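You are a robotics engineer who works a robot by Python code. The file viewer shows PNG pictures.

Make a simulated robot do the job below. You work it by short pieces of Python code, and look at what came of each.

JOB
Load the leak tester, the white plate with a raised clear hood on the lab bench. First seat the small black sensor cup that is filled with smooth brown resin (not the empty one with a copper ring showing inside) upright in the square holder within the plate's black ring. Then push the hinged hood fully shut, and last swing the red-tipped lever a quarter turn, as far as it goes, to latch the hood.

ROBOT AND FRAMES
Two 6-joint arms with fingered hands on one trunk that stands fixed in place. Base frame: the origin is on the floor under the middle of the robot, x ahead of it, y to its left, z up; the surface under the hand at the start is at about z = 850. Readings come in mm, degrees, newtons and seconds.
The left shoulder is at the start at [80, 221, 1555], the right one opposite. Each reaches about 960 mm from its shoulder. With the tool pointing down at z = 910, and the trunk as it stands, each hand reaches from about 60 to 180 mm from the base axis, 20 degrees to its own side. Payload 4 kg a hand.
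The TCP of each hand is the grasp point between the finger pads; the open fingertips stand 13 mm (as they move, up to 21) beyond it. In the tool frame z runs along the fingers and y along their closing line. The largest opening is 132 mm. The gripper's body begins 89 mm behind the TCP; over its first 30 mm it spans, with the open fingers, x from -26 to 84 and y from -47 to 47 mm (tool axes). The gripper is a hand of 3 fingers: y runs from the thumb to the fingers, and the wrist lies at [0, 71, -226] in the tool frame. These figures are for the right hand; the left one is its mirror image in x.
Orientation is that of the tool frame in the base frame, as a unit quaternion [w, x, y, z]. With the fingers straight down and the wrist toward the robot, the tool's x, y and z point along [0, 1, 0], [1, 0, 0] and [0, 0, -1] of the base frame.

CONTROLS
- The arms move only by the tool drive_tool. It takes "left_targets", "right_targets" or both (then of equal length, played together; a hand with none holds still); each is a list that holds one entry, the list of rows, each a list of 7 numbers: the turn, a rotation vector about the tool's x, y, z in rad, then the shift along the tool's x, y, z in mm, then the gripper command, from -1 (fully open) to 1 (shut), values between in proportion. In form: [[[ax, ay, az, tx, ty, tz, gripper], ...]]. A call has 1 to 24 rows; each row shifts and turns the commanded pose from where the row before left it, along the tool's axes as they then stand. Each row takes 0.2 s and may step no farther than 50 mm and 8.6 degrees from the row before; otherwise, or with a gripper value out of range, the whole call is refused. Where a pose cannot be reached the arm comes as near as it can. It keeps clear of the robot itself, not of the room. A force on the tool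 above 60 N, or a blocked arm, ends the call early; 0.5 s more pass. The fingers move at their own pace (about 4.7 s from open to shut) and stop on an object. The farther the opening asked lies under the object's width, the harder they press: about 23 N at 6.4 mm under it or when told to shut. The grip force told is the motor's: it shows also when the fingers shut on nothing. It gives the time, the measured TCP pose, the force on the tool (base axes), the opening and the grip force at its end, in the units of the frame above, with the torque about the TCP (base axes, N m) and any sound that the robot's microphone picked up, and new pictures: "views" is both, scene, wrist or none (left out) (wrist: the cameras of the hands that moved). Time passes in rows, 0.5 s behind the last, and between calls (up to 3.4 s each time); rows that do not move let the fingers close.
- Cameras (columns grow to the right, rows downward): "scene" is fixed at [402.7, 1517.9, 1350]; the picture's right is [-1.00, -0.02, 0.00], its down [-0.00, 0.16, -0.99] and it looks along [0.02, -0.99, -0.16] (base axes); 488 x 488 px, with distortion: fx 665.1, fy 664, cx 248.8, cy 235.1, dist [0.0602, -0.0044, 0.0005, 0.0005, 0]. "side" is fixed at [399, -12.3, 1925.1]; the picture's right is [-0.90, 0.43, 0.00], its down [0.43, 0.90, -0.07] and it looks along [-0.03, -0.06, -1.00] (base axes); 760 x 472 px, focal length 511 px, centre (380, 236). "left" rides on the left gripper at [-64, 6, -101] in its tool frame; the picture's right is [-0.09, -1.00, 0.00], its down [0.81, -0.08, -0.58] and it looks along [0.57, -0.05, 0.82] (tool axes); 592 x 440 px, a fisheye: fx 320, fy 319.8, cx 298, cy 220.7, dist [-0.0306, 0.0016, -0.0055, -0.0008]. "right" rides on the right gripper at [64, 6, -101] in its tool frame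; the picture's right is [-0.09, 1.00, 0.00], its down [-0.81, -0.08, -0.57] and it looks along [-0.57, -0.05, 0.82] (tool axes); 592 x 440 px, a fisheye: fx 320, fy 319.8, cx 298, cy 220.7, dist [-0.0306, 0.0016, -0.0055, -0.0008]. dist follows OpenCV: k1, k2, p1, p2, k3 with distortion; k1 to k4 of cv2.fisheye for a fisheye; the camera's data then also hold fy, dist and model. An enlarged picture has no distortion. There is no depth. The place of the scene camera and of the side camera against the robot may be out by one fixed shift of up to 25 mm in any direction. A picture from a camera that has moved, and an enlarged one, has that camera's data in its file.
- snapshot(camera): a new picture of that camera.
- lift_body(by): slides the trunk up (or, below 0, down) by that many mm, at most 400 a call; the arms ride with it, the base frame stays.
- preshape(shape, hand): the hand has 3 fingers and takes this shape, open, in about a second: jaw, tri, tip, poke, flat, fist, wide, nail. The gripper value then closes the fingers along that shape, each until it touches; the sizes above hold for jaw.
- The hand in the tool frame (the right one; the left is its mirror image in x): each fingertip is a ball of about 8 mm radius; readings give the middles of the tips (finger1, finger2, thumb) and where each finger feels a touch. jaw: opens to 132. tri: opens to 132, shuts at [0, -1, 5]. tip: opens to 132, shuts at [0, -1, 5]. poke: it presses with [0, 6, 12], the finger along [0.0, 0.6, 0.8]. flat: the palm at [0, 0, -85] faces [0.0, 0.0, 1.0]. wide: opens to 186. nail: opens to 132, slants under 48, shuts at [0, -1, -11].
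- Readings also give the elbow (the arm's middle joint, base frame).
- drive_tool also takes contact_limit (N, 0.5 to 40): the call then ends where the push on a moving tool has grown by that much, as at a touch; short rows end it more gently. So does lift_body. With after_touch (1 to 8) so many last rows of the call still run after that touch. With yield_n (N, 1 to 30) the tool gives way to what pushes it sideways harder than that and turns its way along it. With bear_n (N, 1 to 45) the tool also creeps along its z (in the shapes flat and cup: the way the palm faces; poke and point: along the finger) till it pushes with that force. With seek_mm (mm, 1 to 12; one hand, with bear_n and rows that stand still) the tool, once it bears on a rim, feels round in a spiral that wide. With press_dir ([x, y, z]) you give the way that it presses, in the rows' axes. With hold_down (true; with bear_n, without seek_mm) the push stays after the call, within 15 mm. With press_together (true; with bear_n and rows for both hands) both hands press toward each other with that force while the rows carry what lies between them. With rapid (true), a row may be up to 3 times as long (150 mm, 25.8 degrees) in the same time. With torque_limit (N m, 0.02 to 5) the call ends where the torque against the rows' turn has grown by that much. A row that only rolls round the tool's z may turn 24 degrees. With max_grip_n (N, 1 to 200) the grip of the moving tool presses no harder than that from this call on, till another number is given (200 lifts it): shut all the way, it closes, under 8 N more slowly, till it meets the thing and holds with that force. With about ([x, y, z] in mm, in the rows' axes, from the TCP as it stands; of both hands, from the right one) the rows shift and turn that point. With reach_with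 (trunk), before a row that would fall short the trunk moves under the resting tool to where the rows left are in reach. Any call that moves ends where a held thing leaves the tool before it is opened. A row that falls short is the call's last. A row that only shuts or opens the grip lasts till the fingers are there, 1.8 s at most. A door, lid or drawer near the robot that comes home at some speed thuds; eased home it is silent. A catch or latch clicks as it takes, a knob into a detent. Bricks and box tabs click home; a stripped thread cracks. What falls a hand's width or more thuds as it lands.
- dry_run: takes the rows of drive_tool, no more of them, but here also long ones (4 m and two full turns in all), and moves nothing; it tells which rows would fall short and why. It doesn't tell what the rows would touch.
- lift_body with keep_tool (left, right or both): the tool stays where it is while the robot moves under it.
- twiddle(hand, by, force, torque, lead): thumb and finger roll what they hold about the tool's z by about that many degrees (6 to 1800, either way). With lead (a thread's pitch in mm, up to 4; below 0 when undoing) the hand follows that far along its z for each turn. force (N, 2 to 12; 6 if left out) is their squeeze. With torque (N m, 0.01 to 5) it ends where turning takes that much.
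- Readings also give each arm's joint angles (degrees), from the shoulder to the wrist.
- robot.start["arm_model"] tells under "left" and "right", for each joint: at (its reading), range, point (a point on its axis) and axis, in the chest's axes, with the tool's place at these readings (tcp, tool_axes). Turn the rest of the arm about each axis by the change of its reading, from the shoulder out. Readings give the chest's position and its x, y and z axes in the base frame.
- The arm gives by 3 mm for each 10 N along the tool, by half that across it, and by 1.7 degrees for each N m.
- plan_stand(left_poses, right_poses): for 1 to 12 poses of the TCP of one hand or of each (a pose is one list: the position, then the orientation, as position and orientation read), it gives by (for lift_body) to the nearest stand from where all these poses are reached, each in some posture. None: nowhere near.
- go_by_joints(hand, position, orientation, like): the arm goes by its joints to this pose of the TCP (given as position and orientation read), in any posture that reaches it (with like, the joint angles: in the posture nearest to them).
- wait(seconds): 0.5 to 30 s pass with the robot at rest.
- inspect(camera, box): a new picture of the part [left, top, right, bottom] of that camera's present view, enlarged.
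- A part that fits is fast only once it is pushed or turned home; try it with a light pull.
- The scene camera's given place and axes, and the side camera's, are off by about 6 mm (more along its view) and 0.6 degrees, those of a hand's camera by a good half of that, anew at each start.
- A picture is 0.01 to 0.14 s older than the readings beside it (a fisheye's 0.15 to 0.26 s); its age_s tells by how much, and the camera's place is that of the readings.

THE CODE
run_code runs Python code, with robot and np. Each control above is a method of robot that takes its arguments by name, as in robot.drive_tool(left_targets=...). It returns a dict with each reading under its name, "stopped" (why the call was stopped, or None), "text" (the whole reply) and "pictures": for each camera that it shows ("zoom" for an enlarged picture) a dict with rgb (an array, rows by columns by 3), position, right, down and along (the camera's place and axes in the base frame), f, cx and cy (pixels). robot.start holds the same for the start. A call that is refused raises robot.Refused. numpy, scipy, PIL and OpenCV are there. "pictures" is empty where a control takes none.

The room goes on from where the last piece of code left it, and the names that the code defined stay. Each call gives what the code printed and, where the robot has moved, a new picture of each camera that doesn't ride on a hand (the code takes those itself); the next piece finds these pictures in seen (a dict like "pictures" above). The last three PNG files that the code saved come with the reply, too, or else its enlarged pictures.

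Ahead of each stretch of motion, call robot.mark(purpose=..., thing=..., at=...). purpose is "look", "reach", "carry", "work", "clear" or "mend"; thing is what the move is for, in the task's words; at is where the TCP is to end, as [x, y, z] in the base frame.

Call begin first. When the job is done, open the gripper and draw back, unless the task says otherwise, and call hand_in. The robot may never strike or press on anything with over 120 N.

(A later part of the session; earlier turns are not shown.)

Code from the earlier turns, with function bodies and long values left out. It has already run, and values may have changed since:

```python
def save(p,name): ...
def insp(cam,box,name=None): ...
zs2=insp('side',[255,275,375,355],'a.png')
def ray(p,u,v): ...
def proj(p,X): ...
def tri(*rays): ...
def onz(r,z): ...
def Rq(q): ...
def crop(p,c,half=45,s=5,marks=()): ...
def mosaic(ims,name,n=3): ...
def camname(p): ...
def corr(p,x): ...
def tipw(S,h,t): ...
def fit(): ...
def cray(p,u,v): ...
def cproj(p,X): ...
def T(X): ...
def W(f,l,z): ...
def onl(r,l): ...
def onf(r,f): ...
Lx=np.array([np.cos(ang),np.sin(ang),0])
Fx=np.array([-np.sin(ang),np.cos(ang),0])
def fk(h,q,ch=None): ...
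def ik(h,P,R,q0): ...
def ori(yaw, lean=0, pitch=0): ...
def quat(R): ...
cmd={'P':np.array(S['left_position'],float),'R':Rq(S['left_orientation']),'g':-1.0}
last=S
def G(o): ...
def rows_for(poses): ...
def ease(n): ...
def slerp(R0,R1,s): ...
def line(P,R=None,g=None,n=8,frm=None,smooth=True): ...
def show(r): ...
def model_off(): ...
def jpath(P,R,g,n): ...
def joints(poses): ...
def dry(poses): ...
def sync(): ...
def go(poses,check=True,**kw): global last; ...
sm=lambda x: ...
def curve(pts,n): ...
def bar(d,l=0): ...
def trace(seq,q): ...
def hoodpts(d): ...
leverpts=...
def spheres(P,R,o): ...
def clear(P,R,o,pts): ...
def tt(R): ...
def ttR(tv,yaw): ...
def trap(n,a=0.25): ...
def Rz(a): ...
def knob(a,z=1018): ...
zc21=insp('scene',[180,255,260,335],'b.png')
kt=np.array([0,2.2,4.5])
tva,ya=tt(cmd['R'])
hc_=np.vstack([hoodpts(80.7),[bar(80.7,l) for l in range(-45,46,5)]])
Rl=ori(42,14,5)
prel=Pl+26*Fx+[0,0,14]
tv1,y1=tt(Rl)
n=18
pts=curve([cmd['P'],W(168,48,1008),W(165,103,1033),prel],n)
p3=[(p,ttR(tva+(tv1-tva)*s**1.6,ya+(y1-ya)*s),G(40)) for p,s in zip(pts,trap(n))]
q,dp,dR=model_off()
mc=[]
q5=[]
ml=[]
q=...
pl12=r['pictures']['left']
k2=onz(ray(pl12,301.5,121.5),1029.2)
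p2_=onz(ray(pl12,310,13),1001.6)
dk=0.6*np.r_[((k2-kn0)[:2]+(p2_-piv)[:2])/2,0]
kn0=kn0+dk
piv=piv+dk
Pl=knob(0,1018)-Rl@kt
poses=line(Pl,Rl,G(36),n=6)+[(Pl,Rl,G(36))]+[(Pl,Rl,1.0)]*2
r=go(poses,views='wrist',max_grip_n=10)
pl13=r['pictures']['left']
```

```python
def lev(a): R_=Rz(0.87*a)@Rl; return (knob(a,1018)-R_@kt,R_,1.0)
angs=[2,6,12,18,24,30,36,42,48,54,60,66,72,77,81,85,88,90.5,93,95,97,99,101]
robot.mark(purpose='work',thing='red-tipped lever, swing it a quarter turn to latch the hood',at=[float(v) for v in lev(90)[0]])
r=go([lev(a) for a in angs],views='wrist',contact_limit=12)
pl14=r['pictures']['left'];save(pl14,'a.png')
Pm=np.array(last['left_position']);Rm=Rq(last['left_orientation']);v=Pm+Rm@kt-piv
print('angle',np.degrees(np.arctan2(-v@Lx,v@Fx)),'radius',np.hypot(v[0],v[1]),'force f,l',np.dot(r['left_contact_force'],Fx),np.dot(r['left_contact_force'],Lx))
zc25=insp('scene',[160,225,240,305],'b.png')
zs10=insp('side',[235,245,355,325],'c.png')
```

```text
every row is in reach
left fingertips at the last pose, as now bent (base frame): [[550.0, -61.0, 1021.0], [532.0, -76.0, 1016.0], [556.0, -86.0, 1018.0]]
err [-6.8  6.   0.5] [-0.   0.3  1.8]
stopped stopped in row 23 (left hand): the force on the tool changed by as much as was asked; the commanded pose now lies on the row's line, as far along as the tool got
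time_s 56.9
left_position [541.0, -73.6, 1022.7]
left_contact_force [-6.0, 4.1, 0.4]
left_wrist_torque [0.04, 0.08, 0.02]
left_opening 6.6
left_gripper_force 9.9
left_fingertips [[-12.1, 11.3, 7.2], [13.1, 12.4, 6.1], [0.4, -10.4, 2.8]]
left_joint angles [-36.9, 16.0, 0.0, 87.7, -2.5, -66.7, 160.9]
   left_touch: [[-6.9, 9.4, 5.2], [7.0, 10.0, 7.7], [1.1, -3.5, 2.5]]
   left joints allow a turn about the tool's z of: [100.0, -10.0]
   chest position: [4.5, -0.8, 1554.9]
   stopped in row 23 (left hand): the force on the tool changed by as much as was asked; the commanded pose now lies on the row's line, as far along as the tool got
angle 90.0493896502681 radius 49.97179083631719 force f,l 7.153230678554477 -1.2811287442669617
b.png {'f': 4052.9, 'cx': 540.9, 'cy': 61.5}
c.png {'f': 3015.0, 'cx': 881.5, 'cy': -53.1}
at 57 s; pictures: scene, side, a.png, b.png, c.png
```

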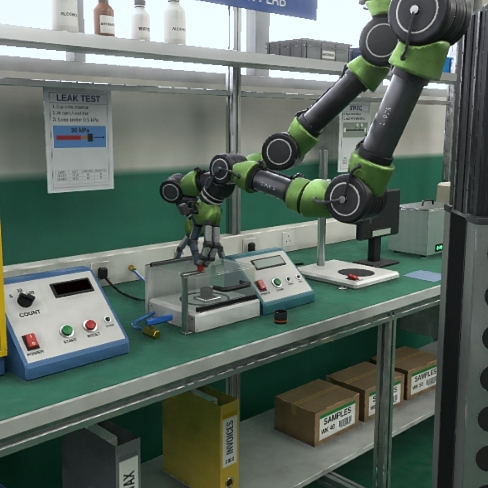

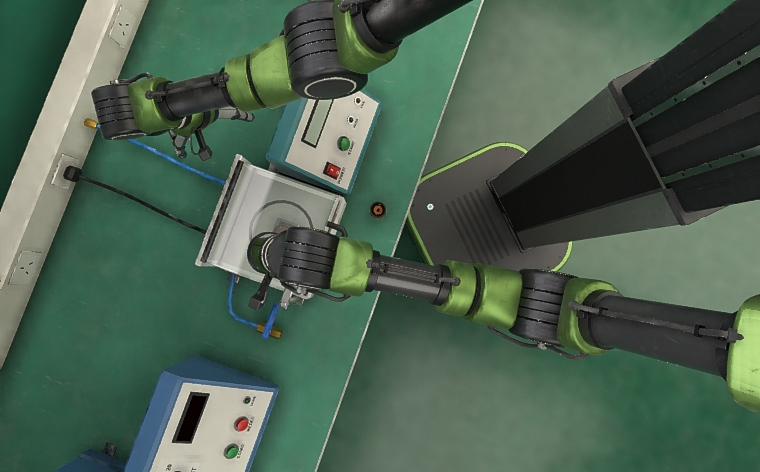

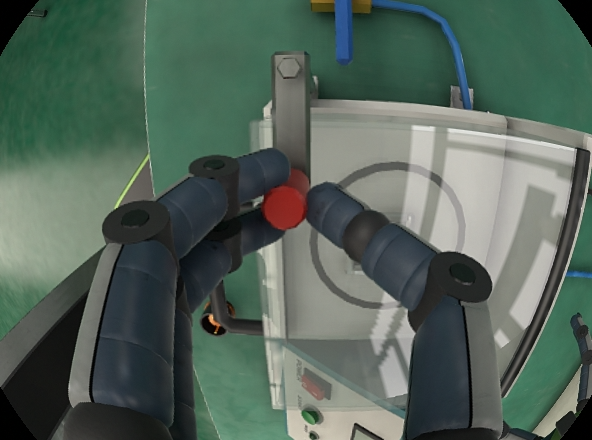

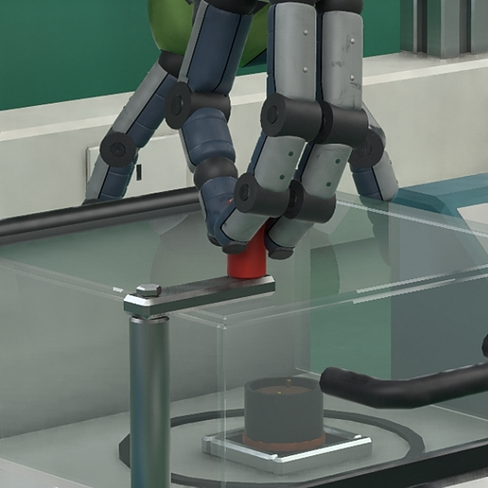

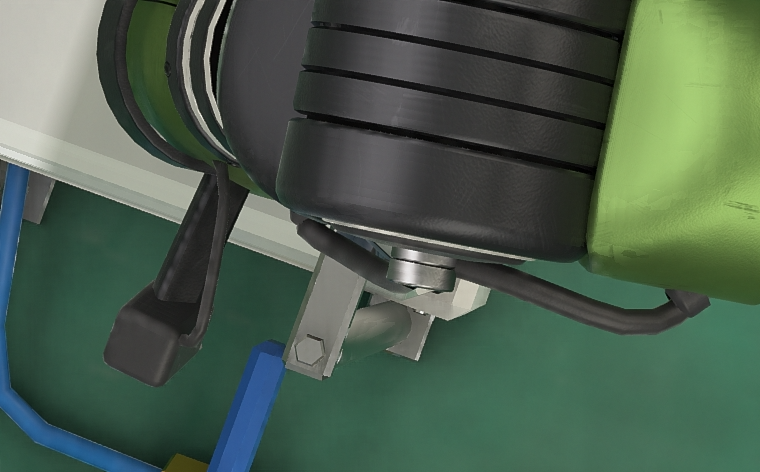

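```python
def angv(v): return np.degrees(np.arctan2(-v@Lx,v@Fx))
print('hand cam now',angv(onz(ray(pl14,285,207),1029.2)-onz(ray(pl14,289,68),1001.6)))
print('hand cam before',angv(onz(ray(pl13,294,208.5),1029.2)-onz(ray(pl13,307,69.5),1001.6)))
mosaic([crop(zs10,(325,315),75,5),crop(zs2,(240,185),75,5)],'a.png',2)
zl14=insp('left',[215,40,375,240],'b.png')
```

```text
hand cam now 90.10045793562743
hand cam before -0.8055826837149932
b.png {'f': 817.9, 'cx': 305.3, 'cy': 541.0}
at 57 s; pictures: a.png, b.png
```

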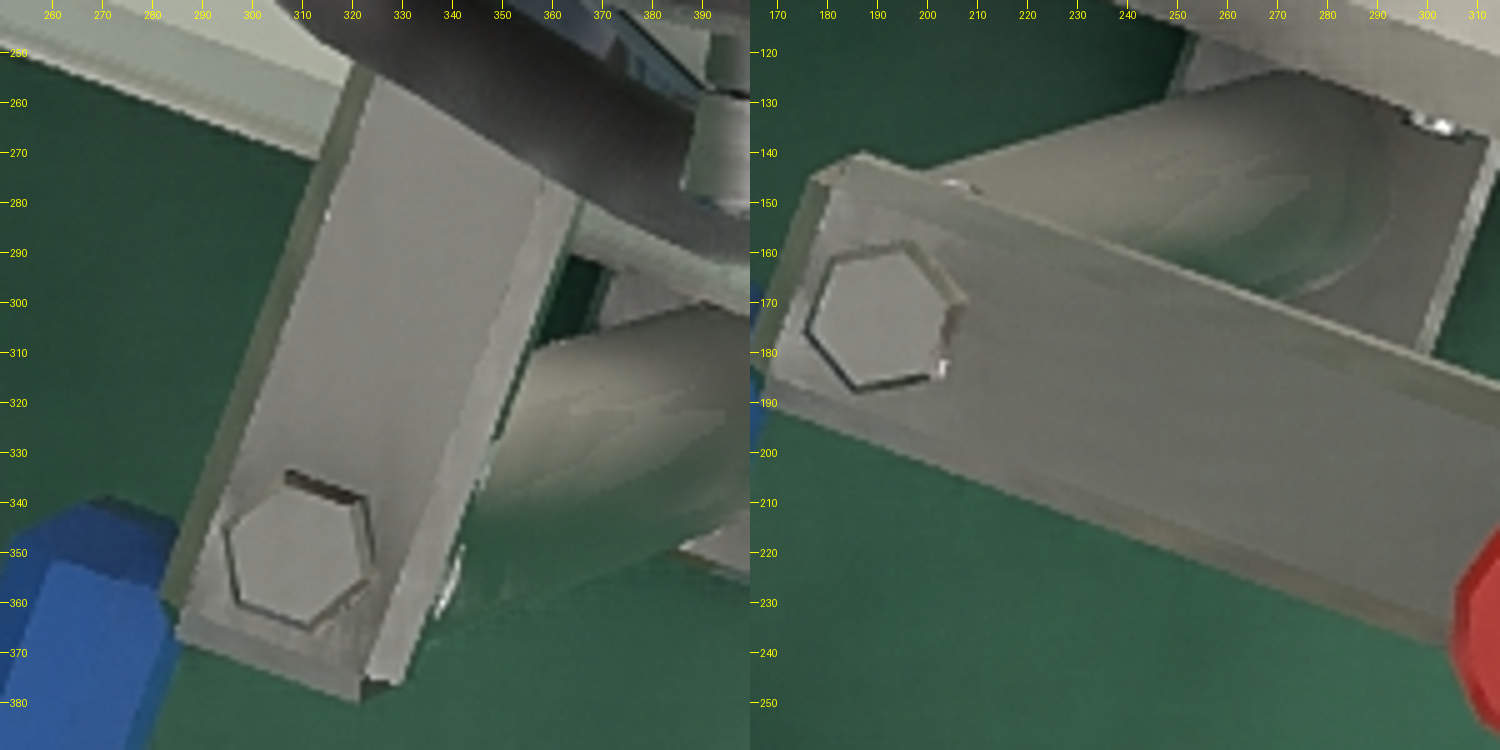

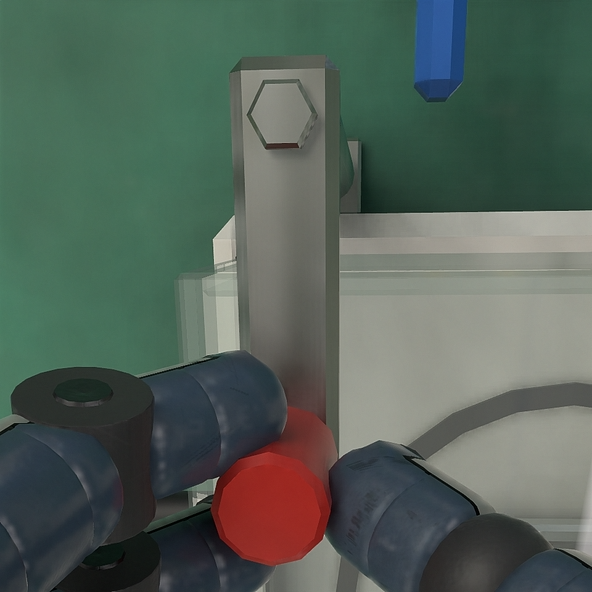

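```python
sync();P=cmd['P'];R=cmd['R']
end=P+np.array([-75,95,90])
tv,yw=tt(R)
pts=curve([P,P+[0,0,35],P+[-18,22,68],end],12)
poses=[(P,R,G(40))]+[(p,Rz(-15*sm((i-4)/7))@R,G(60)) for i,p in enumerate(pts)]
robot.mark(purpose='clear',thing='red-tipped lever, latched',at=[float(v) for v in end])
r=go(poses,views='wrist')
zc26=insp('scene',[135,230,300,360],'a.png')
zs11=insp('side',[190,150,400,350],'b.png')
zc27=insp('scene',[180,255,260,335])
zs12=insp('side',[235,245,355,325],'c.png')
```

```text
every row is in reach
left fingertips at the last pose, as now bent (base frame): [[474.0, 37.0, 1110.0], [452.0, 28.0, 1104.0], [471.0, 12.0, 1108.0]]
err [ 1.7 -2.1  0.2] [ 0.5 -1.  -0. ]
stopped None
time_s 62.3
left_position [467.7, 19.3, 1112.9]
left_contact_force [0.6, -0.9, -0.5]
left_wrist_torque [0.0, 0.01, -0.02]
left_opening 59.6
left_gripper_force 0.1
left_fingertips [[-11.9, 38.1, 5.0], [12.1, 36.8, 4.6], [0.0, -39.2, 4.1]]
left_joint angles [-29.5, 1.8, 0.0, 121.4, 10.9, -86.9, 140.8]
   left joints allow a turn about the tool's z of: [50.0, -30.0]
   chest position: [4.7, -1.3, 1554.9]
a.png {'f': 1969.4, 'cx': 336.4, 'cy': 66.8}
b.png {'f': 1206.0, 'cx': 580.6, 'cy': 203.0}
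None {'f': 4057.1, 'cx': 419.4, 'cy': -121.4}
c.png {'f': 3015.0, 'cx': 881.5, 'cy': -53.1}
at 62 s; pictures: scene, side, a.png, b.png, c.png
```

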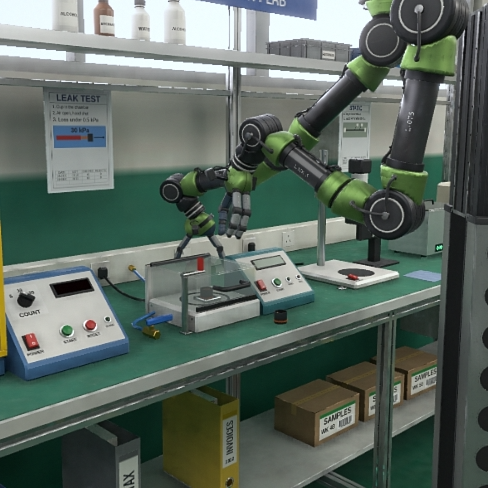

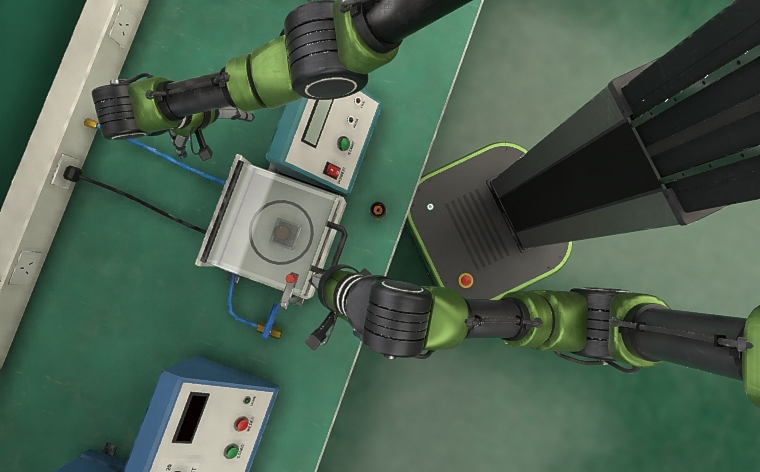

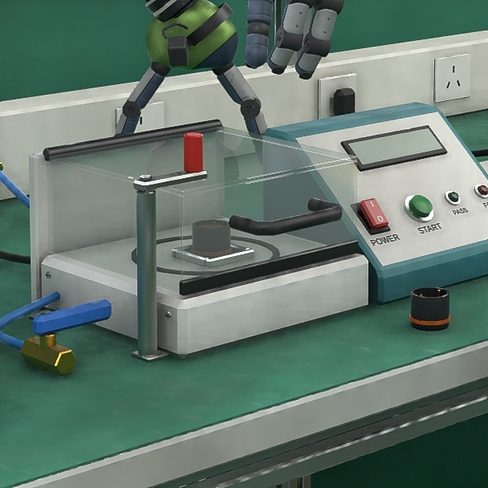

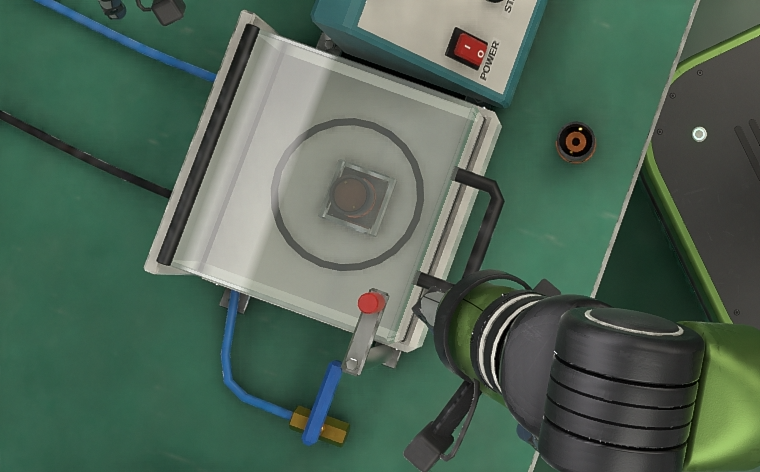

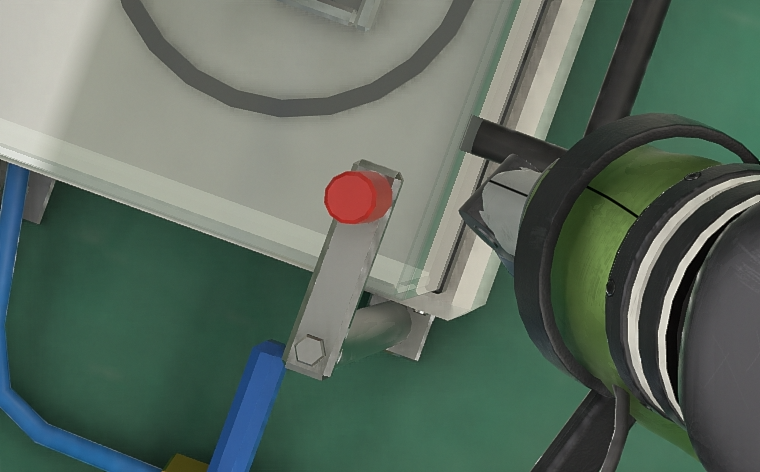

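```python
print('lever now',angv(onz(cray(zs12,350,197),1029.2)-onz(cray(zs12,309,350),1001.6)),'start',angv(onz(cray(zs2,331,237),1029.2)-onz(cray(zs2,190,173),1001.6)))
X,e=tri(cray(zs11,351,196),cray(zc27,161.5,203));print('cup top rel. holder',T(X),e)
print('empty cup',tri(cray(zs11,576,143),cray(zc26,429.5,293)))
mosaic([crop(zc21,(115,335),50,6),crop(zc27,(115,335),50,6)],'a.png',2)
```

```text
lever now 89.46396615414743 start -0.6666540314589487
cup top rel. holder [ -1.    0.8 929.3] [0.1, 0.1]
empty cup (array([ 339.8, -128.1,  878.9]), [0.5, 0.5])
at 62 s; pictures: a.png
```

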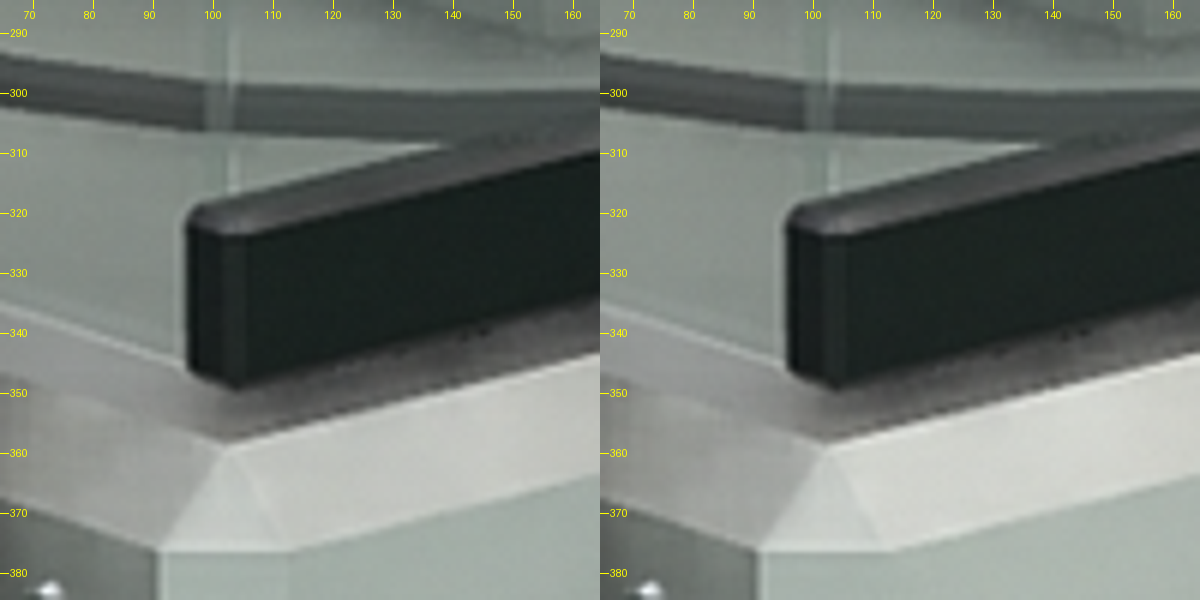

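Request:
hand_in()

```text
Handed in.
```

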